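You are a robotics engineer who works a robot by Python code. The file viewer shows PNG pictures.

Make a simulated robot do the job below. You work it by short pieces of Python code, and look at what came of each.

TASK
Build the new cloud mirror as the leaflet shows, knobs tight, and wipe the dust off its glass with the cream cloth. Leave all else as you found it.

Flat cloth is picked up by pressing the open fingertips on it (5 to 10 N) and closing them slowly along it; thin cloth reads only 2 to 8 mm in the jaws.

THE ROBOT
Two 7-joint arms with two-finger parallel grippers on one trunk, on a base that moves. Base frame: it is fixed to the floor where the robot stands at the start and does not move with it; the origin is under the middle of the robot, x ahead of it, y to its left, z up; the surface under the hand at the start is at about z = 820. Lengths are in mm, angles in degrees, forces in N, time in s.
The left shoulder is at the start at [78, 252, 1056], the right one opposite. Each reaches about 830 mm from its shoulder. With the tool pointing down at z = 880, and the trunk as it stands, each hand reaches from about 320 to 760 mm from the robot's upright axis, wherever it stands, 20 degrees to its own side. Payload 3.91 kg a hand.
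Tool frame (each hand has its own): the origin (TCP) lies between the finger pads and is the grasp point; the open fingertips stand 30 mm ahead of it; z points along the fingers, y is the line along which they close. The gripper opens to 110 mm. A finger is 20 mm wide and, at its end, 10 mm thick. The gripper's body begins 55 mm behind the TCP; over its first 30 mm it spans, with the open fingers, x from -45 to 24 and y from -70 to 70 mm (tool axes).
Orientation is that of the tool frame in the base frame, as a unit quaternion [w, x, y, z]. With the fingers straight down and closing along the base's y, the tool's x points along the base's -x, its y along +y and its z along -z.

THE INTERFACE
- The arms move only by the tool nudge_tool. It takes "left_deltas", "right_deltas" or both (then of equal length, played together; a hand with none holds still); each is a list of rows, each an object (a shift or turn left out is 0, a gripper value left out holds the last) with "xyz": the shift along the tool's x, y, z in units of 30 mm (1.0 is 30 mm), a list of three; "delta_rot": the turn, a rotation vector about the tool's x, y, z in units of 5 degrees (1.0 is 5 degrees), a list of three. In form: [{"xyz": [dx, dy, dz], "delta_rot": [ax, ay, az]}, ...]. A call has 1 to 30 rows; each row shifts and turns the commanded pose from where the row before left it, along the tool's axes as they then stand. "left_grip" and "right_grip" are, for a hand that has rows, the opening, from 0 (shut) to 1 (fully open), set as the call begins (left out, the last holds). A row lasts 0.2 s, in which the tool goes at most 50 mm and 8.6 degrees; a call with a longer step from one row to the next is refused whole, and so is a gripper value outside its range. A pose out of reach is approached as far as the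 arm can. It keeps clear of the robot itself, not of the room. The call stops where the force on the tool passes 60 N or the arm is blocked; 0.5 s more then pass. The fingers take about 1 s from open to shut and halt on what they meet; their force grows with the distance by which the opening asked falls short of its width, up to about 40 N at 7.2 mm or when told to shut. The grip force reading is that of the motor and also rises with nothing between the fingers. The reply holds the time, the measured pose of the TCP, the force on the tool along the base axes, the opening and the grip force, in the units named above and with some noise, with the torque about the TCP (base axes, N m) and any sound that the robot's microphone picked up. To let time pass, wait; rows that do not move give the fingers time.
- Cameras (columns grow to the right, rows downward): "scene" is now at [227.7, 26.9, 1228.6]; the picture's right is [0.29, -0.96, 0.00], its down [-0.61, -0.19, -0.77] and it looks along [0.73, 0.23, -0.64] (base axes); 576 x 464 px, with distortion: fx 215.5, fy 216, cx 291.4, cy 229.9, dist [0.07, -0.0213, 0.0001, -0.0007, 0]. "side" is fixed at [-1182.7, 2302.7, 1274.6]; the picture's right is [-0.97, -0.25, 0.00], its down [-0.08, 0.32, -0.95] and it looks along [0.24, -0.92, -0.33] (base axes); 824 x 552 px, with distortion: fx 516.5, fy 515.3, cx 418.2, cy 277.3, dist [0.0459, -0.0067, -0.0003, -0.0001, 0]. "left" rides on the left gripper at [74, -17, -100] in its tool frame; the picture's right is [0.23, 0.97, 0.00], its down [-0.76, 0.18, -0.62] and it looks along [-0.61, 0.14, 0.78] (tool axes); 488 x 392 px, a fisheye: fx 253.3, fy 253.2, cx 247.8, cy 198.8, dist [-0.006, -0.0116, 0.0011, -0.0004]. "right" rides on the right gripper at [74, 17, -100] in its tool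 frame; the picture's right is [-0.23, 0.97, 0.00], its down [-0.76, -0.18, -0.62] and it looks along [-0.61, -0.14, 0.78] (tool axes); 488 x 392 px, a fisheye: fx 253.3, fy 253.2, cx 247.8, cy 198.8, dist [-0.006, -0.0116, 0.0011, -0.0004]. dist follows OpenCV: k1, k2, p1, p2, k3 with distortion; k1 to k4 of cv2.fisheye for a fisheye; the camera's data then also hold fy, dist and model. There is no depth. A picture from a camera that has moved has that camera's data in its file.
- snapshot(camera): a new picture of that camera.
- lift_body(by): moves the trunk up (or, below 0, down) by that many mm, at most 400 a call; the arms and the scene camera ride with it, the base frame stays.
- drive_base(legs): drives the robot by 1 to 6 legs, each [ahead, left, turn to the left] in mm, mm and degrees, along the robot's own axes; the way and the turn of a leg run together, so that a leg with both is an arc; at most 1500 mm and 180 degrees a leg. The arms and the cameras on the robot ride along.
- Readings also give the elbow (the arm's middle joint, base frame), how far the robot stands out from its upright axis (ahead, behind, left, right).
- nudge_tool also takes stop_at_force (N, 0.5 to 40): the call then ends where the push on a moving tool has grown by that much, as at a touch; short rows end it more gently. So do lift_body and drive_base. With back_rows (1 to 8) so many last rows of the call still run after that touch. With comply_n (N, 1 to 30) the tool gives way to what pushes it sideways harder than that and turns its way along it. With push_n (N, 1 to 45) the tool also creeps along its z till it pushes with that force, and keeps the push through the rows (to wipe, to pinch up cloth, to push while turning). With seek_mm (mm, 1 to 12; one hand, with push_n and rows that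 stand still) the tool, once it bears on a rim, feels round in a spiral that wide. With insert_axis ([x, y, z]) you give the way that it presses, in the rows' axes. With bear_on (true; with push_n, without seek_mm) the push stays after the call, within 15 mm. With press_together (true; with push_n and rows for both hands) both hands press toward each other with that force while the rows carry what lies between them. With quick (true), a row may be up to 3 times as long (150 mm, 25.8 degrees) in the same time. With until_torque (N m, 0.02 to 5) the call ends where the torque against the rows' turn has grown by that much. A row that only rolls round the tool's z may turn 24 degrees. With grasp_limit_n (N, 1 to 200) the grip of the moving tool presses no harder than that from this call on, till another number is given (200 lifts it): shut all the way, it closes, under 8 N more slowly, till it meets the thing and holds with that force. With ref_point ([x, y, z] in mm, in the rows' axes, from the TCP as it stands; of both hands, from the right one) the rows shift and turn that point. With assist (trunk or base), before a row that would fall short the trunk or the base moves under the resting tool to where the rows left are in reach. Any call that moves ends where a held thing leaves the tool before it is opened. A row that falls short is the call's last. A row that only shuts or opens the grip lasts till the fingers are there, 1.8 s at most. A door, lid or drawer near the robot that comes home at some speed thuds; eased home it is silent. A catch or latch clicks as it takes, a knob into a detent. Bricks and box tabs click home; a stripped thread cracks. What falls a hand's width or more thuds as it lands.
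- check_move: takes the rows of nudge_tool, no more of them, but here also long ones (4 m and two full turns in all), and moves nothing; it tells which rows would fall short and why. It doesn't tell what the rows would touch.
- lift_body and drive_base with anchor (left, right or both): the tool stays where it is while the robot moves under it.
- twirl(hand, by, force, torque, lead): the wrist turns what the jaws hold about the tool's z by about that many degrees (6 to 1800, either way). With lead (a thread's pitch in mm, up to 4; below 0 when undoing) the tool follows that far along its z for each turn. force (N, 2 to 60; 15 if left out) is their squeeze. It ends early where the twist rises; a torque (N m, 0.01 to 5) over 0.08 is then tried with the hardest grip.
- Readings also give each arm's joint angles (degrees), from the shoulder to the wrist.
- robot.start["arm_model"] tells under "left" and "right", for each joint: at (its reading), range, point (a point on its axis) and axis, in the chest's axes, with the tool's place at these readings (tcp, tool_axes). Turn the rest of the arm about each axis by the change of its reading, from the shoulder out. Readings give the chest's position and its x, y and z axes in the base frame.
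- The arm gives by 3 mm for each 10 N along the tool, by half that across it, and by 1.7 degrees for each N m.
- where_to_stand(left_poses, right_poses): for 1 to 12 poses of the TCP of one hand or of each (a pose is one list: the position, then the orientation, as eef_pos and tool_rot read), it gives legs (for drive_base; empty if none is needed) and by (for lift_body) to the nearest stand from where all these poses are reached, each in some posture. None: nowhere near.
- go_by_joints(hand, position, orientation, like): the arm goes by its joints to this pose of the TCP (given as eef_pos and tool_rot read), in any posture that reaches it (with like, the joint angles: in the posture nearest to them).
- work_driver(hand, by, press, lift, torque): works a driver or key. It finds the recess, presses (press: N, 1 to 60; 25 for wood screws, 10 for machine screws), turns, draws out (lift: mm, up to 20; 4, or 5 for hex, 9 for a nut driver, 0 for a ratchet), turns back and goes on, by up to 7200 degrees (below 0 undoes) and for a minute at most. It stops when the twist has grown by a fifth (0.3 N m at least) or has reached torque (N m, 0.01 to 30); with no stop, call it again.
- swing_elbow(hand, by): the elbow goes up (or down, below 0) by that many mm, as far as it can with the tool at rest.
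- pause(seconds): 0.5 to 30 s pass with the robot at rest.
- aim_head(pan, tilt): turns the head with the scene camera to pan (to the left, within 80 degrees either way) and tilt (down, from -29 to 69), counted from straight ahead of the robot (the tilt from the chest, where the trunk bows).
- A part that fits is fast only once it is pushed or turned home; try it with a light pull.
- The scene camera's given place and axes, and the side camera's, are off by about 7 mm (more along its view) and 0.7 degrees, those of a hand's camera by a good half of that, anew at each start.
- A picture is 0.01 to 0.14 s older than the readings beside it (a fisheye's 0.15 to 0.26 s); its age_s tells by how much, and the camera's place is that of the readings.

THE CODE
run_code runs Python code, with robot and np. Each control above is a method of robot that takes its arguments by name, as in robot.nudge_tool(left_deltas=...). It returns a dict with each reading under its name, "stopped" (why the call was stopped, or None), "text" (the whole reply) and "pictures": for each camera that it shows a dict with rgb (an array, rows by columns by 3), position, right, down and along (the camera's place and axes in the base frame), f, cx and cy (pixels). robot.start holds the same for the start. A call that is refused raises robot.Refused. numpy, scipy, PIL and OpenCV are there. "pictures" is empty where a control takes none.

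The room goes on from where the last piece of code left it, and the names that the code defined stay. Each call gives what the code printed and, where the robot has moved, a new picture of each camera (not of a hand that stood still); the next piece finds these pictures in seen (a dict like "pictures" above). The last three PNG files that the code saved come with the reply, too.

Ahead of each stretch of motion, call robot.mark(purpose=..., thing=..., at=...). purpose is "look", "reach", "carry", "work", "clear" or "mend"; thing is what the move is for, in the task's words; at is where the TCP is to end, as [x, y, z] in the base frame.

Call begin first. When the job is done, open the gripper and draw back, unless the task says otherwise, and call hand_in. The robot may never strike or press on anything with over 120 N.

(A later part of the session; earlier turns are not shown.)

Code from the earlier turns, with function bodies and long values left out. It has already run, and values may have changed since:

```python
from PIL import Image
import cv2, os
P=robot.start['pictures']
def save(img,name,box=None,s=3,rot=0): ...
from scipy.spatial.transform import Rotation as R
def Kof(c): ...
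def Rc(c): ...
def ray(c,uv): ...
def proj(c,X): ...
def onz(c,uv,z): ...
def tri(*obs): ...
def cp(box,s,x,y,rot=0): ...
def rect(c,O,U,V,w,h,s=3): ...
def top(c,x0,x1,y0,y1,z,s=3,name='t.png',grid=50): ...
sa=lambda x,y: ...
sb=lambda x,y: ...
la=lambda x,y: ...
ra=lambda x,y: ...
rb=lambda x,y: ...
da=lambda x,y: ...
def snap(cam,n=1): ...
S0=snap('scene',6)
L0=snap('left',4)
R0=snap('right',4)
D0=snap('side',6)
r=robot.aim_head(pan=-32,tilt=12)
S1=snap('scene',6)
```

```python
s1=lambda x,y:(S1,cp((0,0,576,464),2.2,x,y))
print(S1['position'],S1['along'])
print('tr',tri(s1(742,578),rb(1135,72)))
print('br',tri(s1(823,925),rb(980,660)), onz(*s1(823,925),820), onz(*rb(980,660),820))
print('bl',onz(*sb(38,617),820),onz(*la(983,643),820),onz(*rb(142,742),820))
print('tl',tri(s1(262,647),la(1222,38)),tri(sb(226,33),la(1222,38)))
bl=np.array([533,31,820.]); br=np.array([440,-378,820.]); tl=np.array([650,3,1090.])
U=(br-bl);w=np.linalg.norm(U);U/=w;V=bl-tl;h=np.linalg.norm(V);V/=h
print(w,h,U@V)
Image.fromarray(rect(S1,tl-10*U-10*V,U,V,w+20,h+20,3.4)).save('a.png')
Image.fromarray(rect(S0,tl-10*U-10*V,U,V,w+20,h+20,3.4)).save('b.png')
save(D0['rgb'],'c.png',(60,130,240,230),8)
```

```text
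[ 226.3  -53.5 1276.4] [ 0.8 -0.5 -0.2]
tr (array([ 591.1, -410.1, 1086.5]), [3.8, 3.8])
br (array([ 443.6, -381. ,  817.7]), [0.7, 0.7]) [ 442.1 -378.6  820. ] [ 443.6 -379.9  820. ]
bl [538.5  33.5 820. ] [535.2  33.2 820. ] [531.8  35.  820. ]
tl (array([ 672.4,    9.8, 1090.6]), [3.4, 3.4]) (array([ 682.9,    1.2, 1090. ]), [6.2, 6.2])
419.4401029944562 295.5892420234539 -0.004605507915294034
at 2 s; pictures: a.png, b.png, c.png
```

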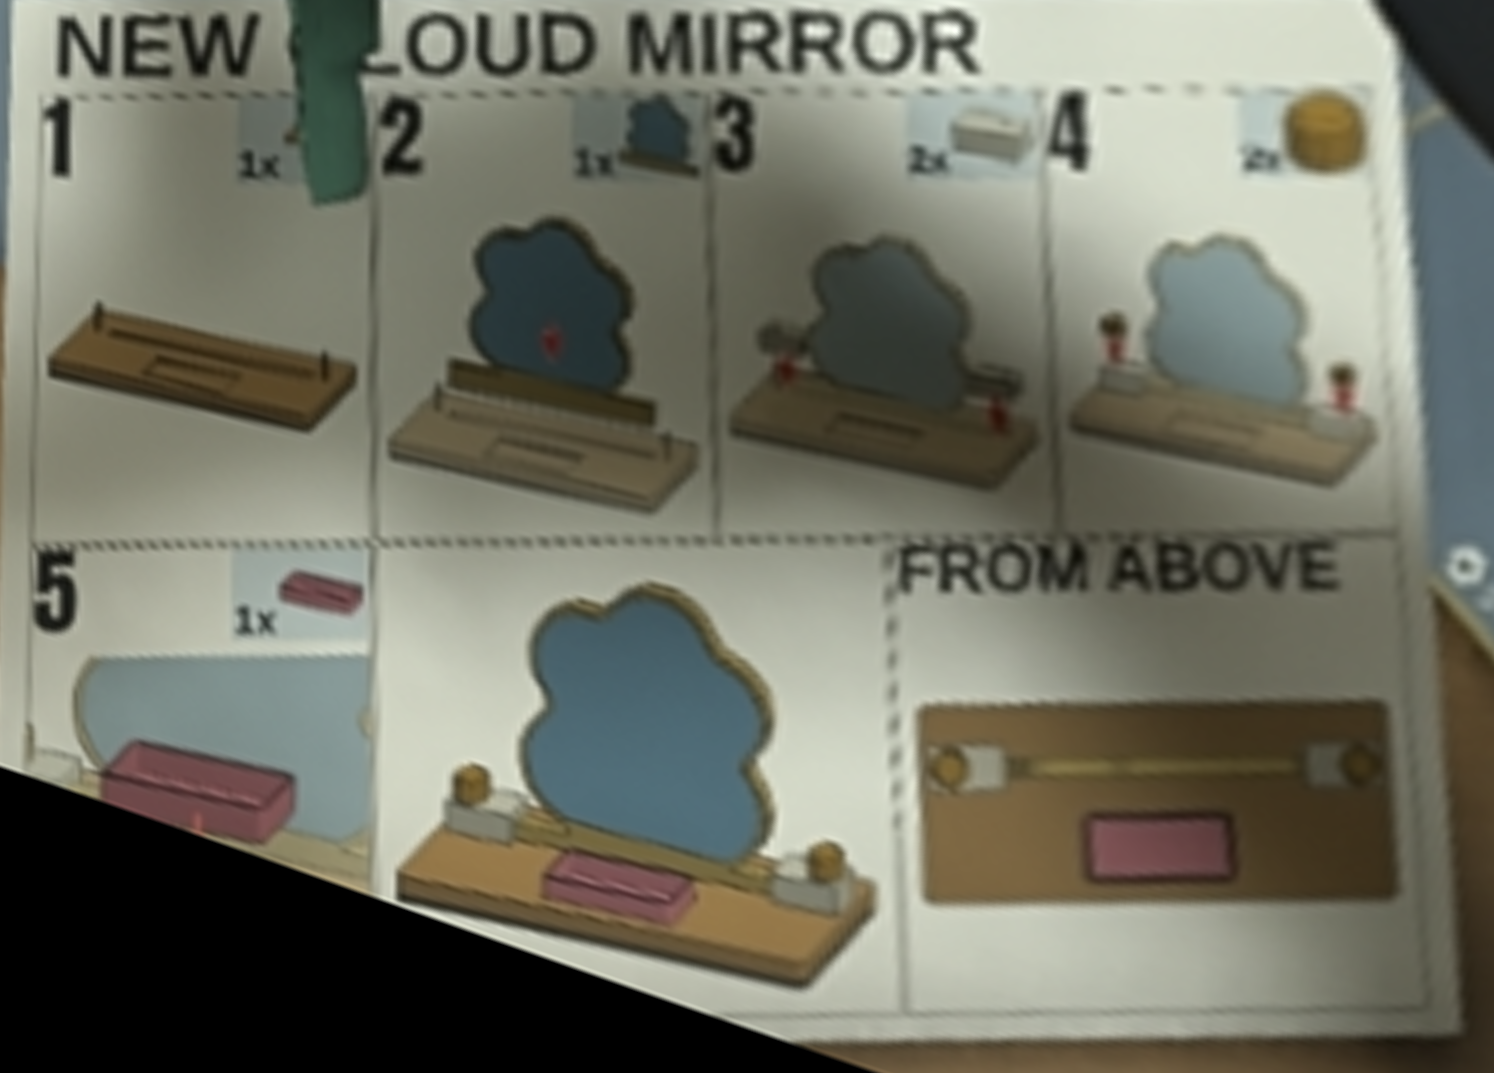

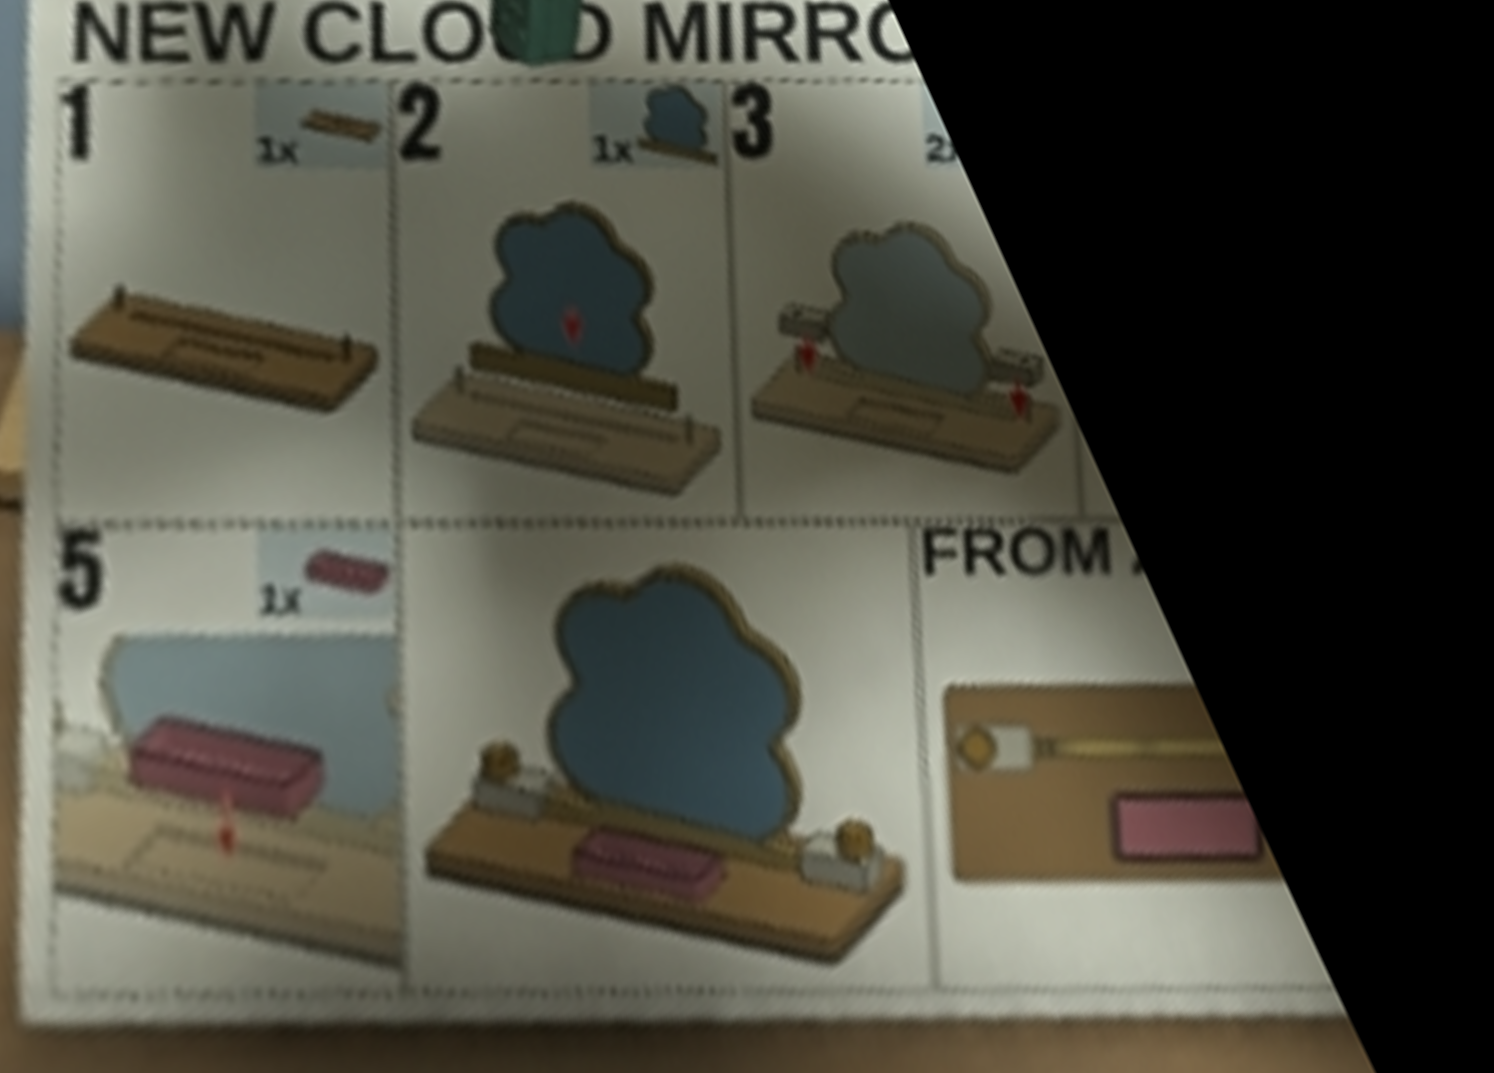

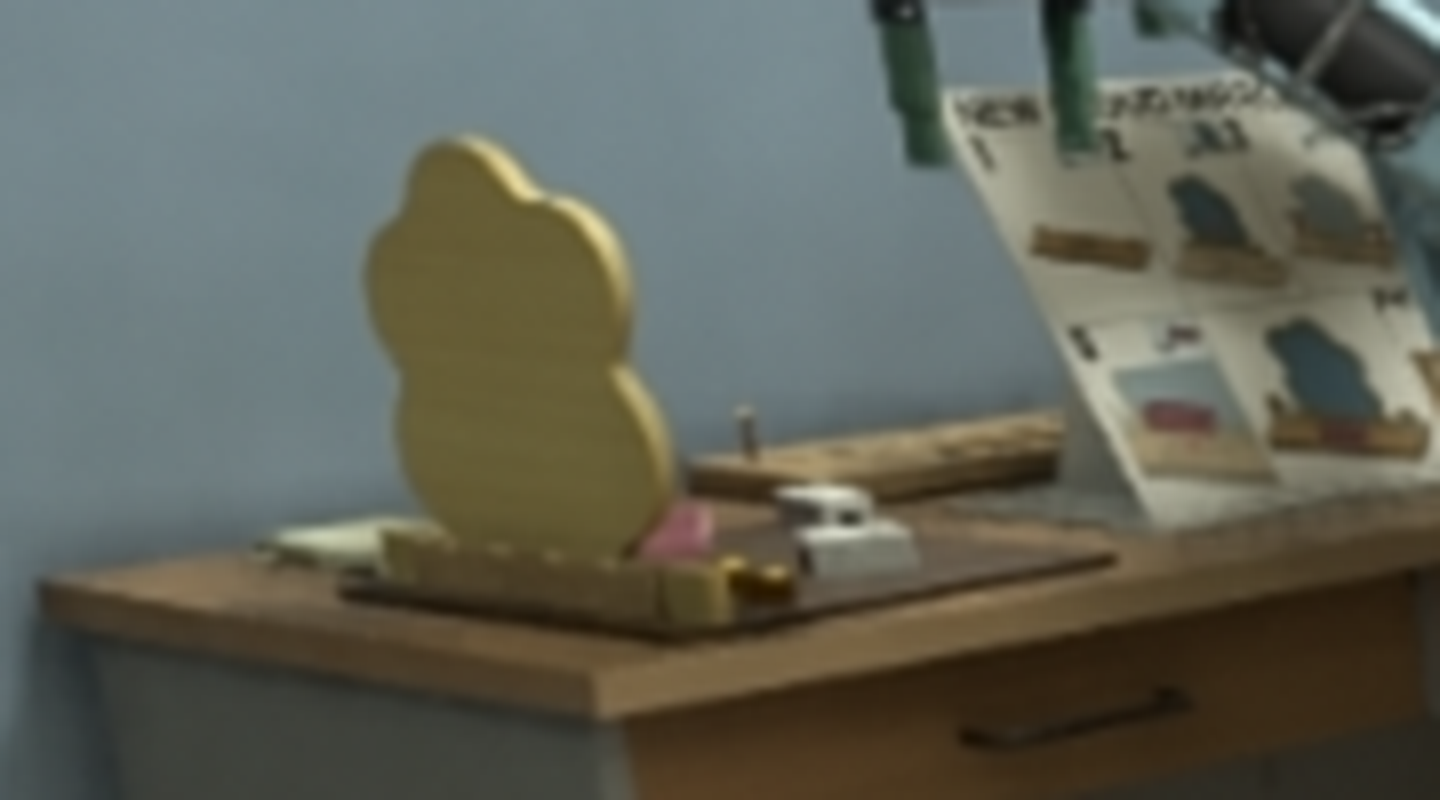

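```python
TH=-12.5
RD=R.from_euler('z',TH,degrees=True).as_matrix()
W=lambda p: RD@np.array(p,float)     # desk -> base frame
Dk=lambda p: np.array(p,float)@RD    # base -> desk
def onplane(c,uv,p0,n):
    d=ray(c,uv); n=np.array(n,float); return c['position']+d*((np.array(p0)-c['position'])@n)/(d@n)
for n,o in [('desk fl',sa(36,706)),('desk fl',la(48,472)),('desk bl',sa(597,354)),('back edge',sa(1030,472)),('back edge',s1(245,770)),('back edge',s1(80,800)),('mat fr',sa(641,942)),('mat br',sa(881,597)),('mat br',s1(204,903)),('mat br',ra(836,340)),('mat fl',sa(152,712)),('base',sa(978,595)),('base',ra(945,280)),('cloth',sa(578,462)),('cloth',sa(695,492)),('cloth',sa(752,420)),('cloth',sa(645,398)),('leaf foot',la(992,378)),('front edge',la(1230,945))]:
    print(n,Dk(onz(*o,820)))
for n,uv,y in [('knee',(266,283),150),('chest bottom',(297,222),150),('toe',(284,360),130),('hip',(325,236),170)]:
    print(n,onplane(D0,uv,[0,y,0],[0,1,0]))
save(D0['rgb'],'a.png',(40,50,400,400),3.5)
def quat(M): q=R.from_matrix(M).as_quat(); return [q[3],q[0],q[1],q[2]]
def mat(q): return R.from_quat([q[1],q[2],q[3],q[0]]).as_matrix()
DOWN=np.diag([-1.,1,-1])
def down(yaw): return R.from_euler('z',yaw+TH,degrees=True).as_matrix()@DOWN
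for h in ('left','right'):
    ps=[list(W(p))+quat(down(y)) for p,y in [([880,180,890],0),([880,-140,890],0)]]
    print(h,robot.where_to_stand(**{h+'_poses':ps})['text'])
```

```text
desk fl [419.9 613.9 820. ]
desk fl [416.  598.1 820. ]
desk bl [945.3 603.4 820. ]
back edge [935.6 214.7 820. ]
back edge [915.7 289.6 820. ]
back edge [925.6 448.8 820. ]
mat fr [451.5 244.4 820. ]
mat br [741.4 250.2 820. ]
mat br [726.1 254.5 820. ]
mat br [725.7 244.2 820. ]
mat fl [446.8 556.4 820. ]
base [773.3 198.2 820. ]
base [759.4 198.2 820. ]
cloth [784.5 511.6 820. ]
cloth [791.4 414.6 820. ]
cloth [906.7 429.5 820. ]
cloth [896.3 523.  820. ]
leaf foot [699.3 149.7 820. ]
front edge [398.2 -45.3 820. ]
knee [152.6 150.  412. ]
chest bottom [-41.8 150.  732.2]
toe [105.  130.  -19.6]
hip [-187.9  170.   679.5]
left legs: [[225.0, -225.0, 0.0], [0.0, 0.0, -30.0]]
by: 0.0
right legs: [[300.0, 150.0, 0.0]]
by: 0.0
at 2 s; pictures: scene, side, a.png
```

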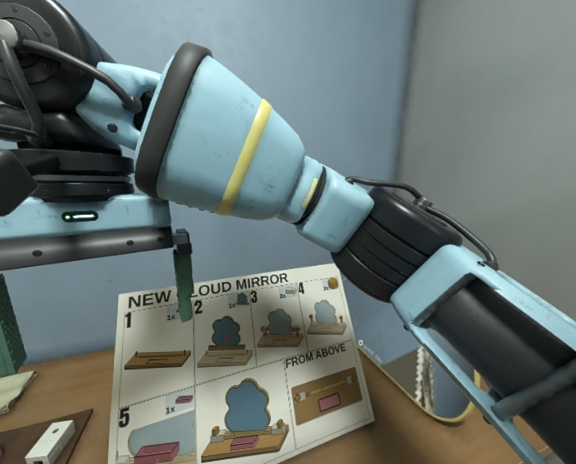

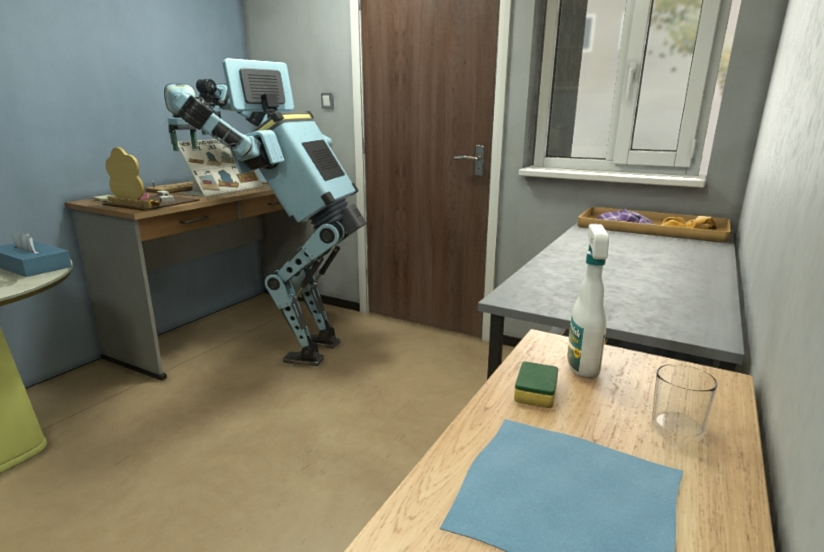

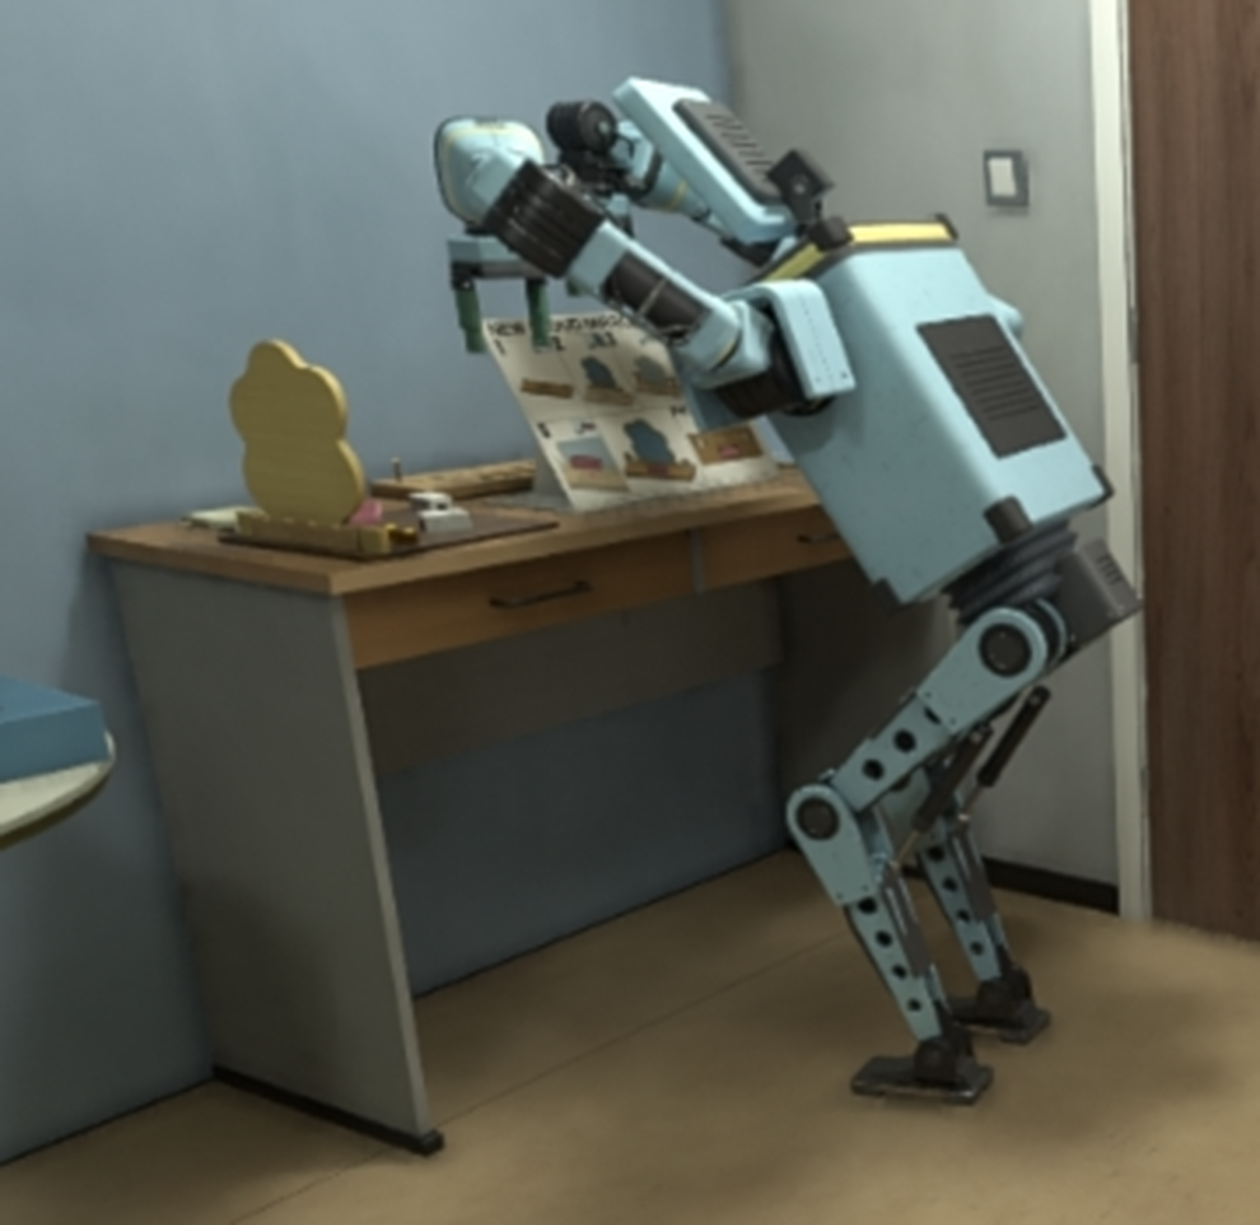

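```python
robot.mark(purpose='reach',thing='cloud mirror',at=[480,-18,1305])
r=robot.lift_body(by=150)
print(r['text'])
```

```text
time: 4.0
left_eef_pos: [381.5, 318.3, 1256.2]
left_tool_rot: [0.0, 0.0, 1.0, -0.001]
left_force: [0.5, -0.6, -0.3]
left_torque: [-0.01, 0.01, -0.02]
left_opening: 110.0
left_grasp_force: 0.0
left_joint angles: [-0.3, 129.6, 39.4, 109.3, -49.5, 90.9, -140.5]
left_elbow: [129.1, 497.1, 1420.8]
right_eef_pos: [481.2, -15.9, 1304.3]
right_tool_rot: [0.0, -0.001, 1.0, 0.0]
right_force: [-0.2, 0.3, -0.6]
right_torque: [-0.02, -0.01, 0.0]
right_opening: 110.1
right_grasp_force: 0.1
right_joint angles: [131.7, 5.5, -75.2, 64.1, -74.1, 114.8, -114.7]
right_elbow: [338.6, -252.8, 1356.7]
trunk travel left (down, up): [-469.0, 46.0]
robot x, y, heading: [2.0, 2.5, 0.1]
stands out: [530.0, 280.0, 578.0, 330.0]
chest position: [19.7, 0.4, 1220.0]
chest axes: [[0.9535, -0.0001, -0.3014], [0.0, 1.0, -0.0001], [0.3014, 0.0001, 0.9535]]
head pan, tilt: [-31.9, 12.0]
at 4 s; pictures: scene, right, left, side
```

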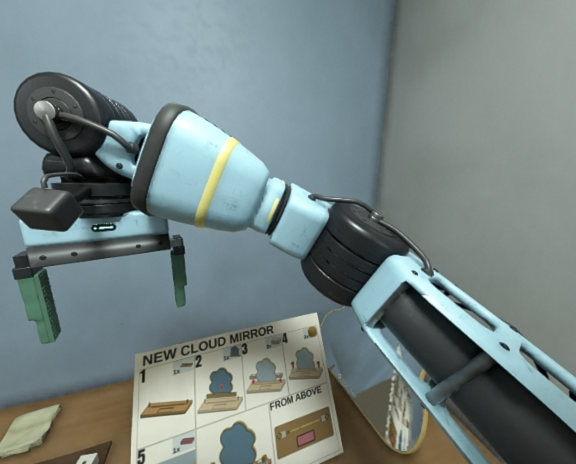

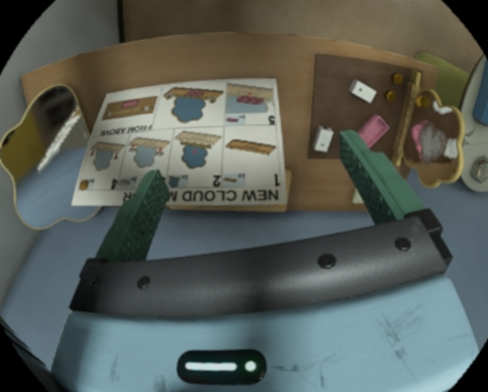

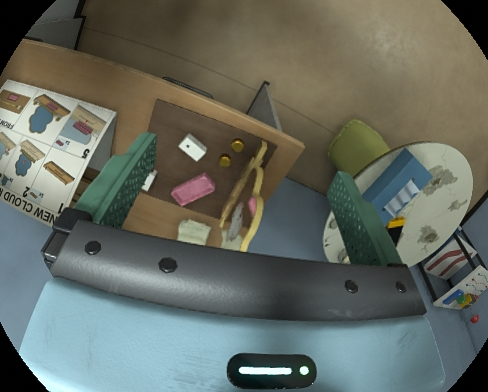

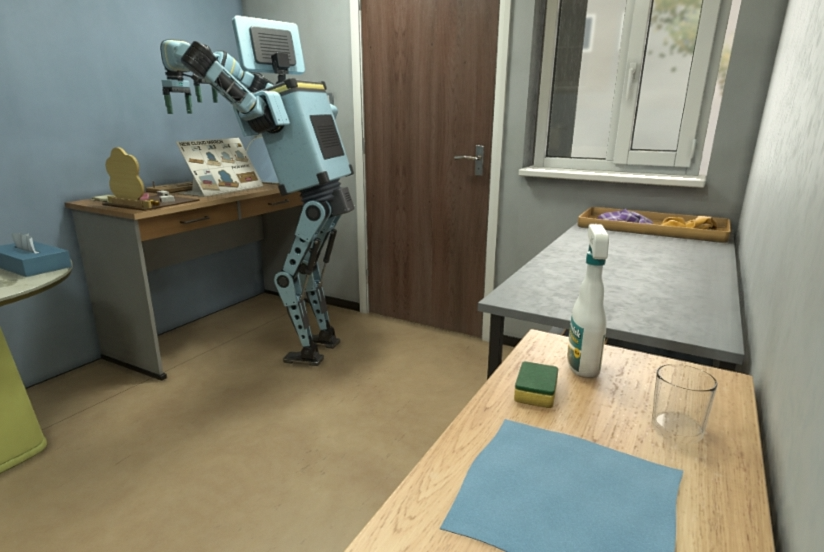

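```python
R1=snap('right',4);L1=snap('left',4);D1=snap('side',3);S2=snap('scene',4)
st=r
def topd(c,a0,a1,b0,b1,z,s=3,name='t.png',grid=50):
    im=rect(c,W([a1,b1,z]),W([0,-1,0]),W([-1,0,0]),b1-b0,a1-a0,s).copy()
    if grid:
        ov=im.copy()
        for x in np.arange(np.ceil(a0/grid)*grid,a1,grid): cv2.line(ov,(0,int((a1-x)*s)),(im.shape[1],int((a1-x)*s)),(0,255,255),1)
        for y in np.arange(np.ceil(b0/grid)*grid,b1,grid): cv2.line(ov,(int((b1-y)*s),0),(int((b1-y)*s),im.shape[0]),(0,255,255),1)
        im=cv2.addWeighted(im,.78,ov,.22,0)
        for x in np.arange(np.ceil(a0/grid)*grid,a1,grid): cv2.putText(im,str(int(x)),(2,int((a1-x)*s)-2),0,.5,(255,255,0),1)
        for y in np.arange(np.ceil(b0/grid)*grid,b1,grid): cv2.putText(im,str(int(y)),(int((b1-y)*s)+2,14),0,.5,(255,255,0),1)
    if name: Image.fromarray(im).save(name)
    return im
topd(R1,380,1080,-700,660,820,1.15,'a.png',100)
save(D1['rgb'],'b.png',(40,10,400,400),3.2)
save(S2['rgb'],'c.png',(0,50,400,360),3.5)
for n,uv,y in [('knee',(274,281),150),('chest bottom',(285,193),150),('hip',(313,212),170),('thigh',(296,235),170),('chest top',(255,115),150)]:
    print(n,onplane(D1,uv,[0,y,0],[0,1,0]))
AM=robot.start['arm_model']
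def fk(h,q,cpos,cax):
    m=AM[h]; Rm=np.eye(3); t=np.zeros(3); pts=[]
    for i in range(7):
        p=np.array(m['point'][i]); a=np.array(m['axis'][i]); a=a/np.linalg.norm(a)
        pts.append(Rm@p+t)
        Ri=R.from_rotvec(a*np.radians(q[i]-m['at'][i])).as_matrix()
        t=t+Rm@(p-Ri@p); Rm=Rm@Ri
    pts.append(Rm@np.array(m['tcp'])+t)
    C=np.array(cax).T
    return np.array(pts)@C.T+cpos, C@Rm@np.array(m['tool_axes']).T
for h in ('left','right'):
    p,M=fk(h,st[h+'_joint angles'],st['chest position'],st['chest axes']); print(p,M,st[h+'_eef_pos'])
print(S2['position'])
```

```text
knee [107.5 150.  426.5]
chest bottom [  6.8 150.  865.4]
hip [-136.2  170.   788.7]
thigh [-41.9 170.  674.7]
chest top [ 118.6  150.  1204.6]
[[  38.8  182.4 1214. ]
 [  38.8  252.4 1213.9]
 [  58.3  329.3 1274.5]
 [ 130.3  496.7 1422.7]
 [ 220.5  451.9 1443.7]
 [ 381.5  319.  1446.9]
 [ 381.4  318.9 1391.9]
 [ 381.3  318.7 1256.9]] [[-1.  0. -0.]
 [ 0.  1. -0.]
 [ 0. -0. -1.]] [381.5, 318.3, 1256.2]
[[  38.8 -181.6 1214. ]
 [  38.8 -251.6 1214. ]
 [ 129.4 -261.2 1254.7]
 [ 340.4 -254.7 1357.8]
 [ 402.4 -188.9 1406.6]
 [ 481.5  -16.7 1494.7]
 [ 481.6  -16.6 1439.7]
 [ 481.7  -16.3 1304.7]] [[-1. -0.  0.]
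 [-0.  1.  0.]
 [-0.  0. -1.]] [481.2, -15.9, 1304.3]
[ 154.8  -53.4 1445.7]
at 4 s; pictures: a.png, b.png, c.png
```

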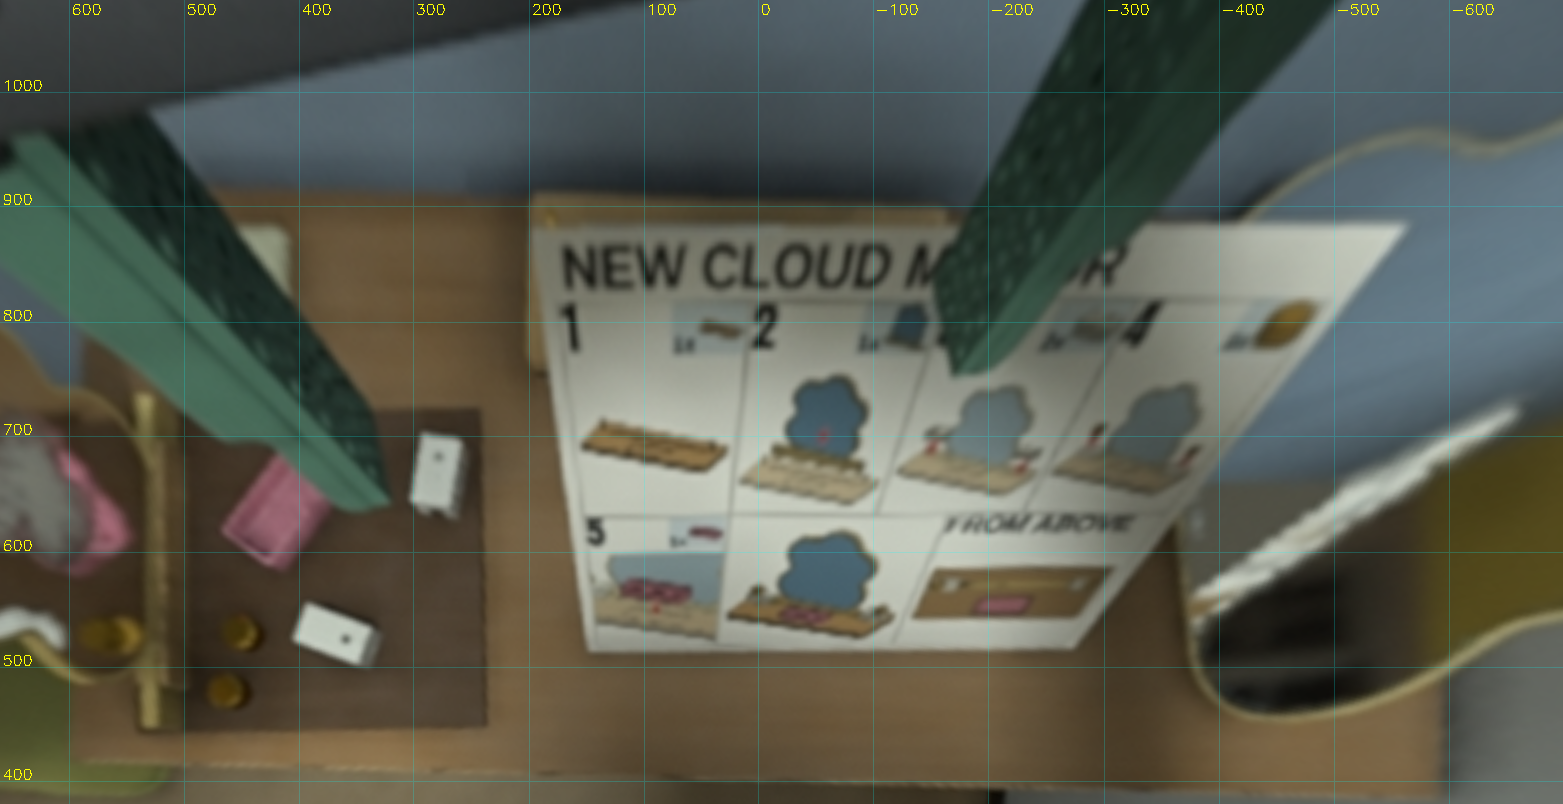

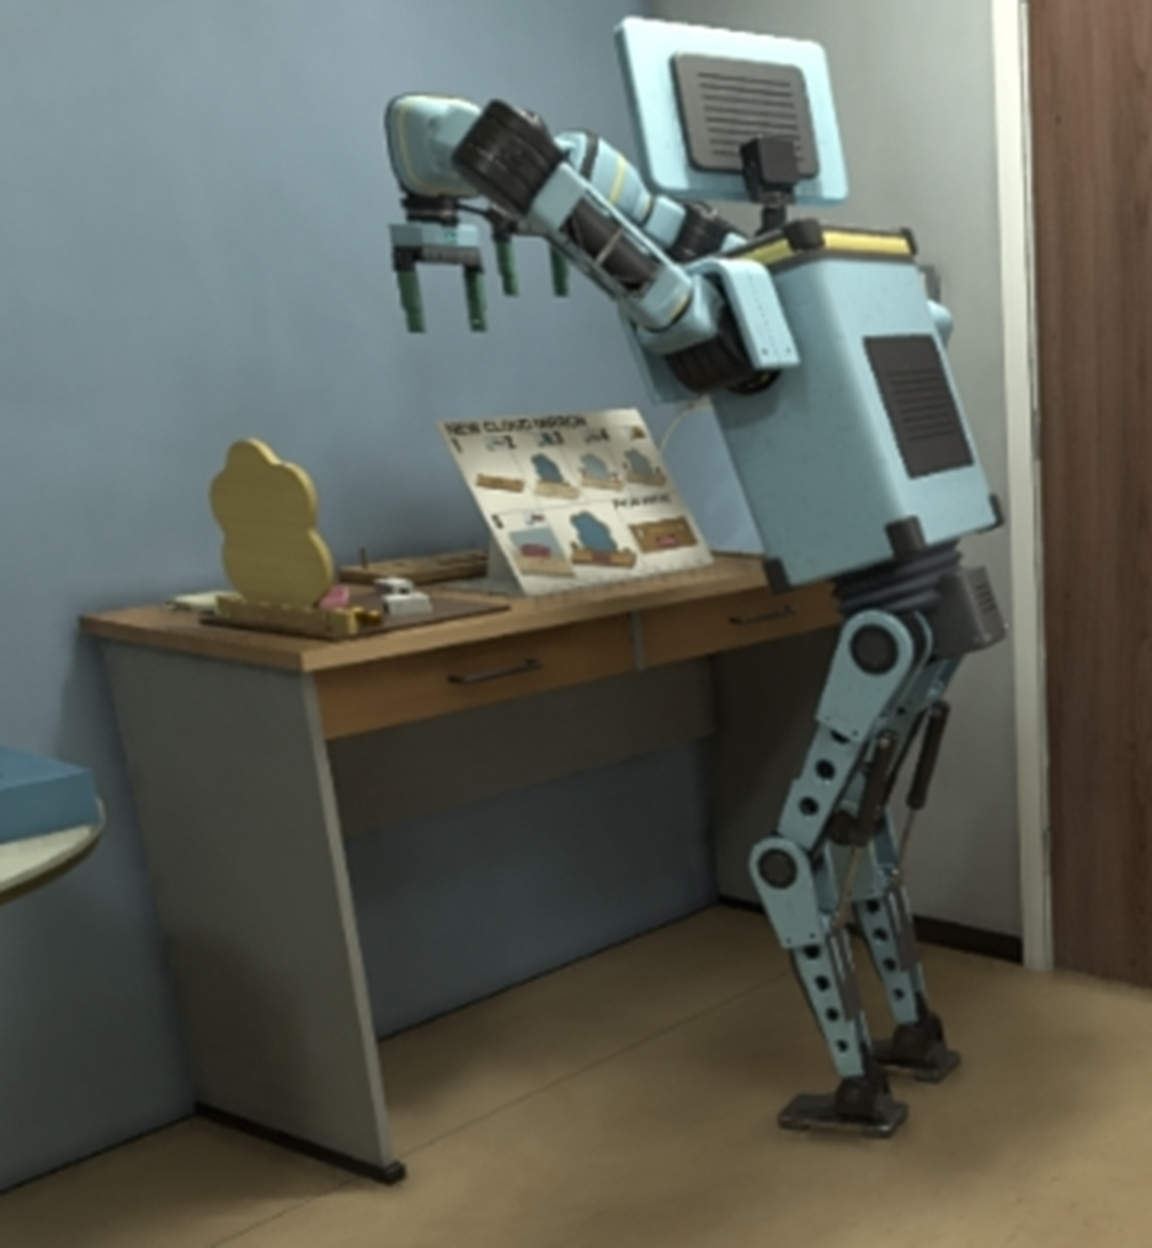

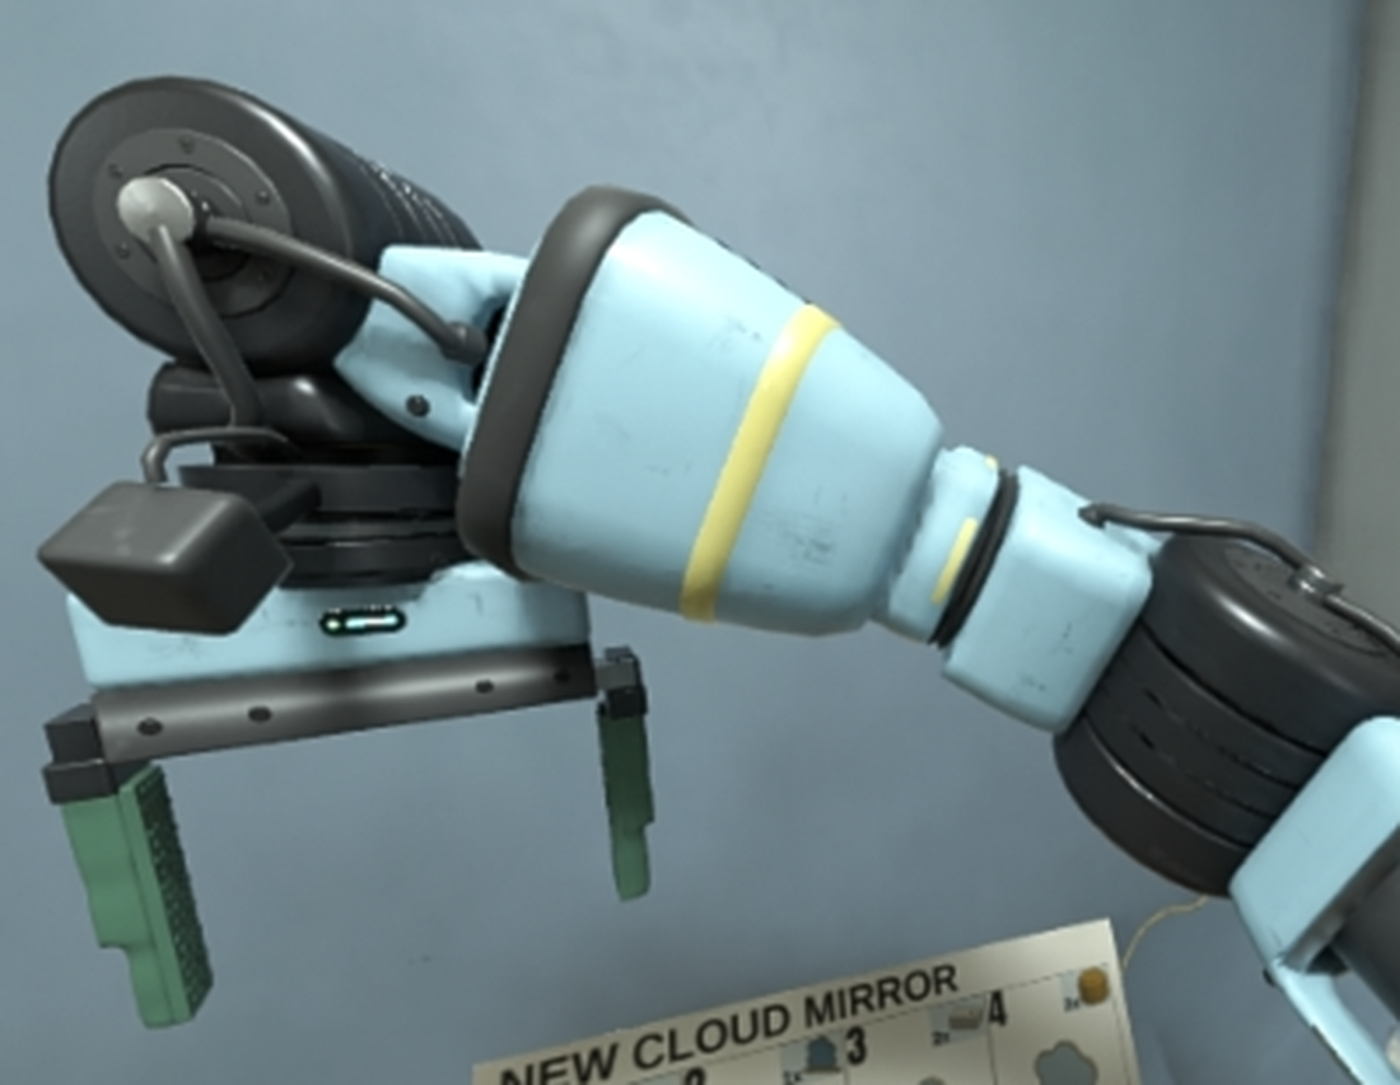

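```python
TH=-14.0
RD=R.from_euler('z',TH,degrees=True).as_matrix()
save(R1['rgb'],'a.png',(0,60,130,250),6,180)
save(R0['rgb'],'b.png',(0,80,130,290),6,180)
save(S2['rgb'],'c.png',(290,280,460,464),6)
```

```text
at 4 s; pictures: a.png, b.png, c.png
```

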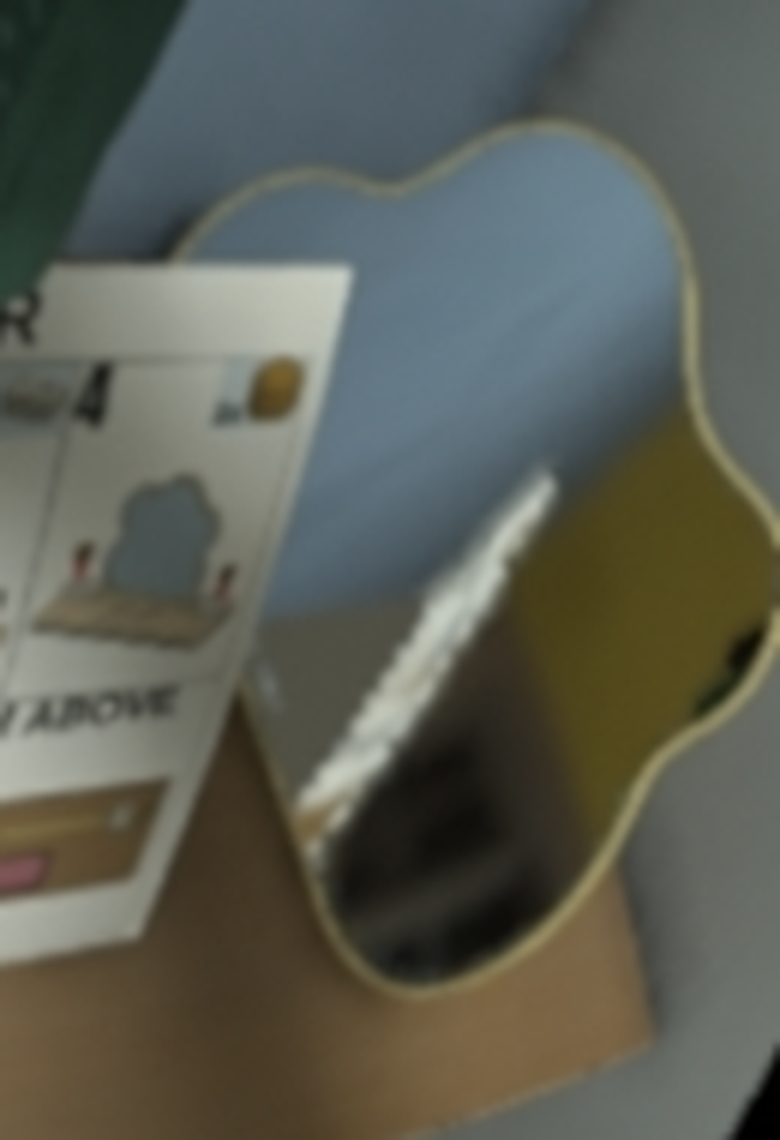

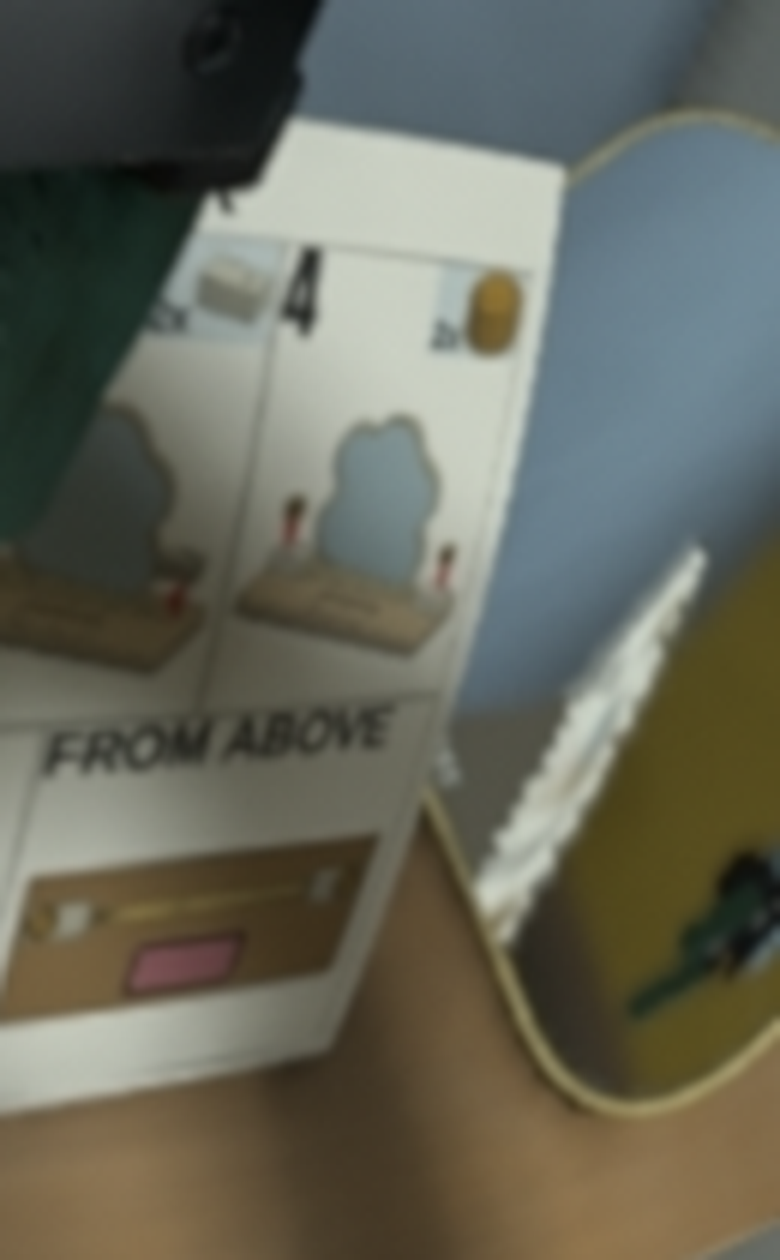

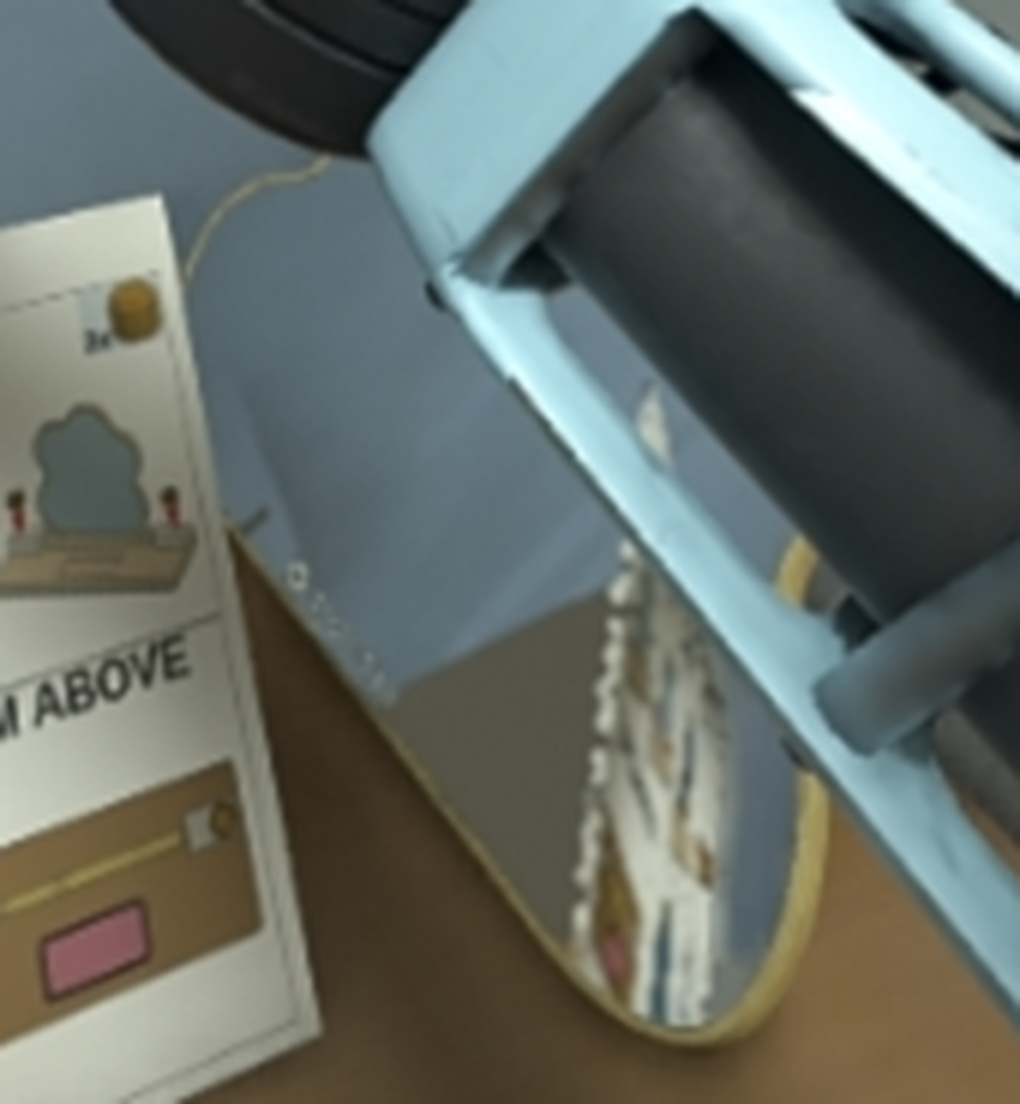

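```python
f1=lambda x,y:(R1,cp((0,60,130,250),6,x,y,180))
f2=lambda x,y:(S2,cp((290,280,460,464),6,x,y))
X,e=tri(f1(390,192),f2(297,177)); print(Dk(X),e)
A=onz(*f1(250,700),825);B=onz(*f1(315,890),825);print(Dk(A),Dk(B),Dk(onz(*f2(260,570),825)),Dk(onz(*f2(520,915),825)))
n=np.cross(A-B,X-B)
for uv in [(545,122),(690,300),(700,410),(778,580),(650,775),(420,995)]:
    print(Dk(onplane(*f1(*uv),X,n)))
print(Dk(onz(*f1(655,1040),820)))
print(W([335,-70,0]))
```

```text
[ 798.3 -403.9  992.6] [1.7, 1.7]
[ 626.7 -347.1  825. ] [ 528.5 -358.4  825. ] [ 709.1 -335.8  825. ] [ 528.6 -359.7  825. ]
[ 772.3 -441.3 1068. ]
[ 664.7 -458.9 1079.3]
[ 624.  -455.  1060.6]
[ 545.6 -463.2 1058.8]
[ 505.1 -432.4  981. ]
[ 462.7 -381.   857.8]
[ 402.2 -582.5  820. ]
[ 308.1 -149.     0. ]
at 4 s; pictures: none, as the robot has not moved
```

```python
robot.mark(purpose='reach',thing='cloud mirror',at=list(W([715,246,1256])))
r=robot.drive_base(legs=[[322,-113,-14.1]])
print(r['text'])
robot.mark(purpose='look',thing='mirror base and parts',at=r['left_eef_pos'])
r=robot.aim_head(pan=38,tilt=50); st=r
S3=snap('scene',4);R2=snap('right',4);L2=snap('left',4)
save(S3['rgb'],'a.png',None,2.4);save(R2['rgb'],'b.png',None,2.6,180);save(L2['rgb'],'c.png',None,2.6,180)
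```

```text
time: 6.6
left_eef_pos: [753.8, 64.5, 1257.2]
left_tool_rot: [-0.001, 0.123, 0.992, 0.001]
left_force: [0.3, -0.2, 0.3]
left_torque: [0.01, 0.04, 0.0]
left_opening: 110.0
left_grasp_force: 0.0
left_joint angles: [-0.2, 129.6, 39.5, 109.2, -49.5, 91.1, -140.5]
left_elbow: [553.2, 295.9, 1422.0]
right_eef_pos: [768.5, -285.8, 1304.0]
right_tool_rot: [0.001, 0.121, 0.993, -0.001]
right_force: [0.0, 0.7, -0.3]
right_torque: [0.03, 0.03, 0.01]
right_opening: 110.1
right_grasp_force: 0.0
right_joint angles: [131.8, 5.5, -75.2, 64.3, -74.1, 114.9, -114.6]
right_elbow: [570.8, -481.5, 1358.3]
trunk travel left (down, up): [-468.0, 46.0]
robot x, y, heading: [305.3, -151.4, -14.2]
stands out: [530.0, 280.0, 577.0, 331.0]
chest position: [325.7, -156.7, 1220.0]
chest axes: [[0.9247, -0.2325, -0.3015], [0.2439, 0.9698, 0.0002], [0.2923, -0.0738, 0.9535]]
head pan, tilt: [-31.9, 12.0]
at 8 s; pictures: scene, right, left, side, a.png, b.png, c.png
```

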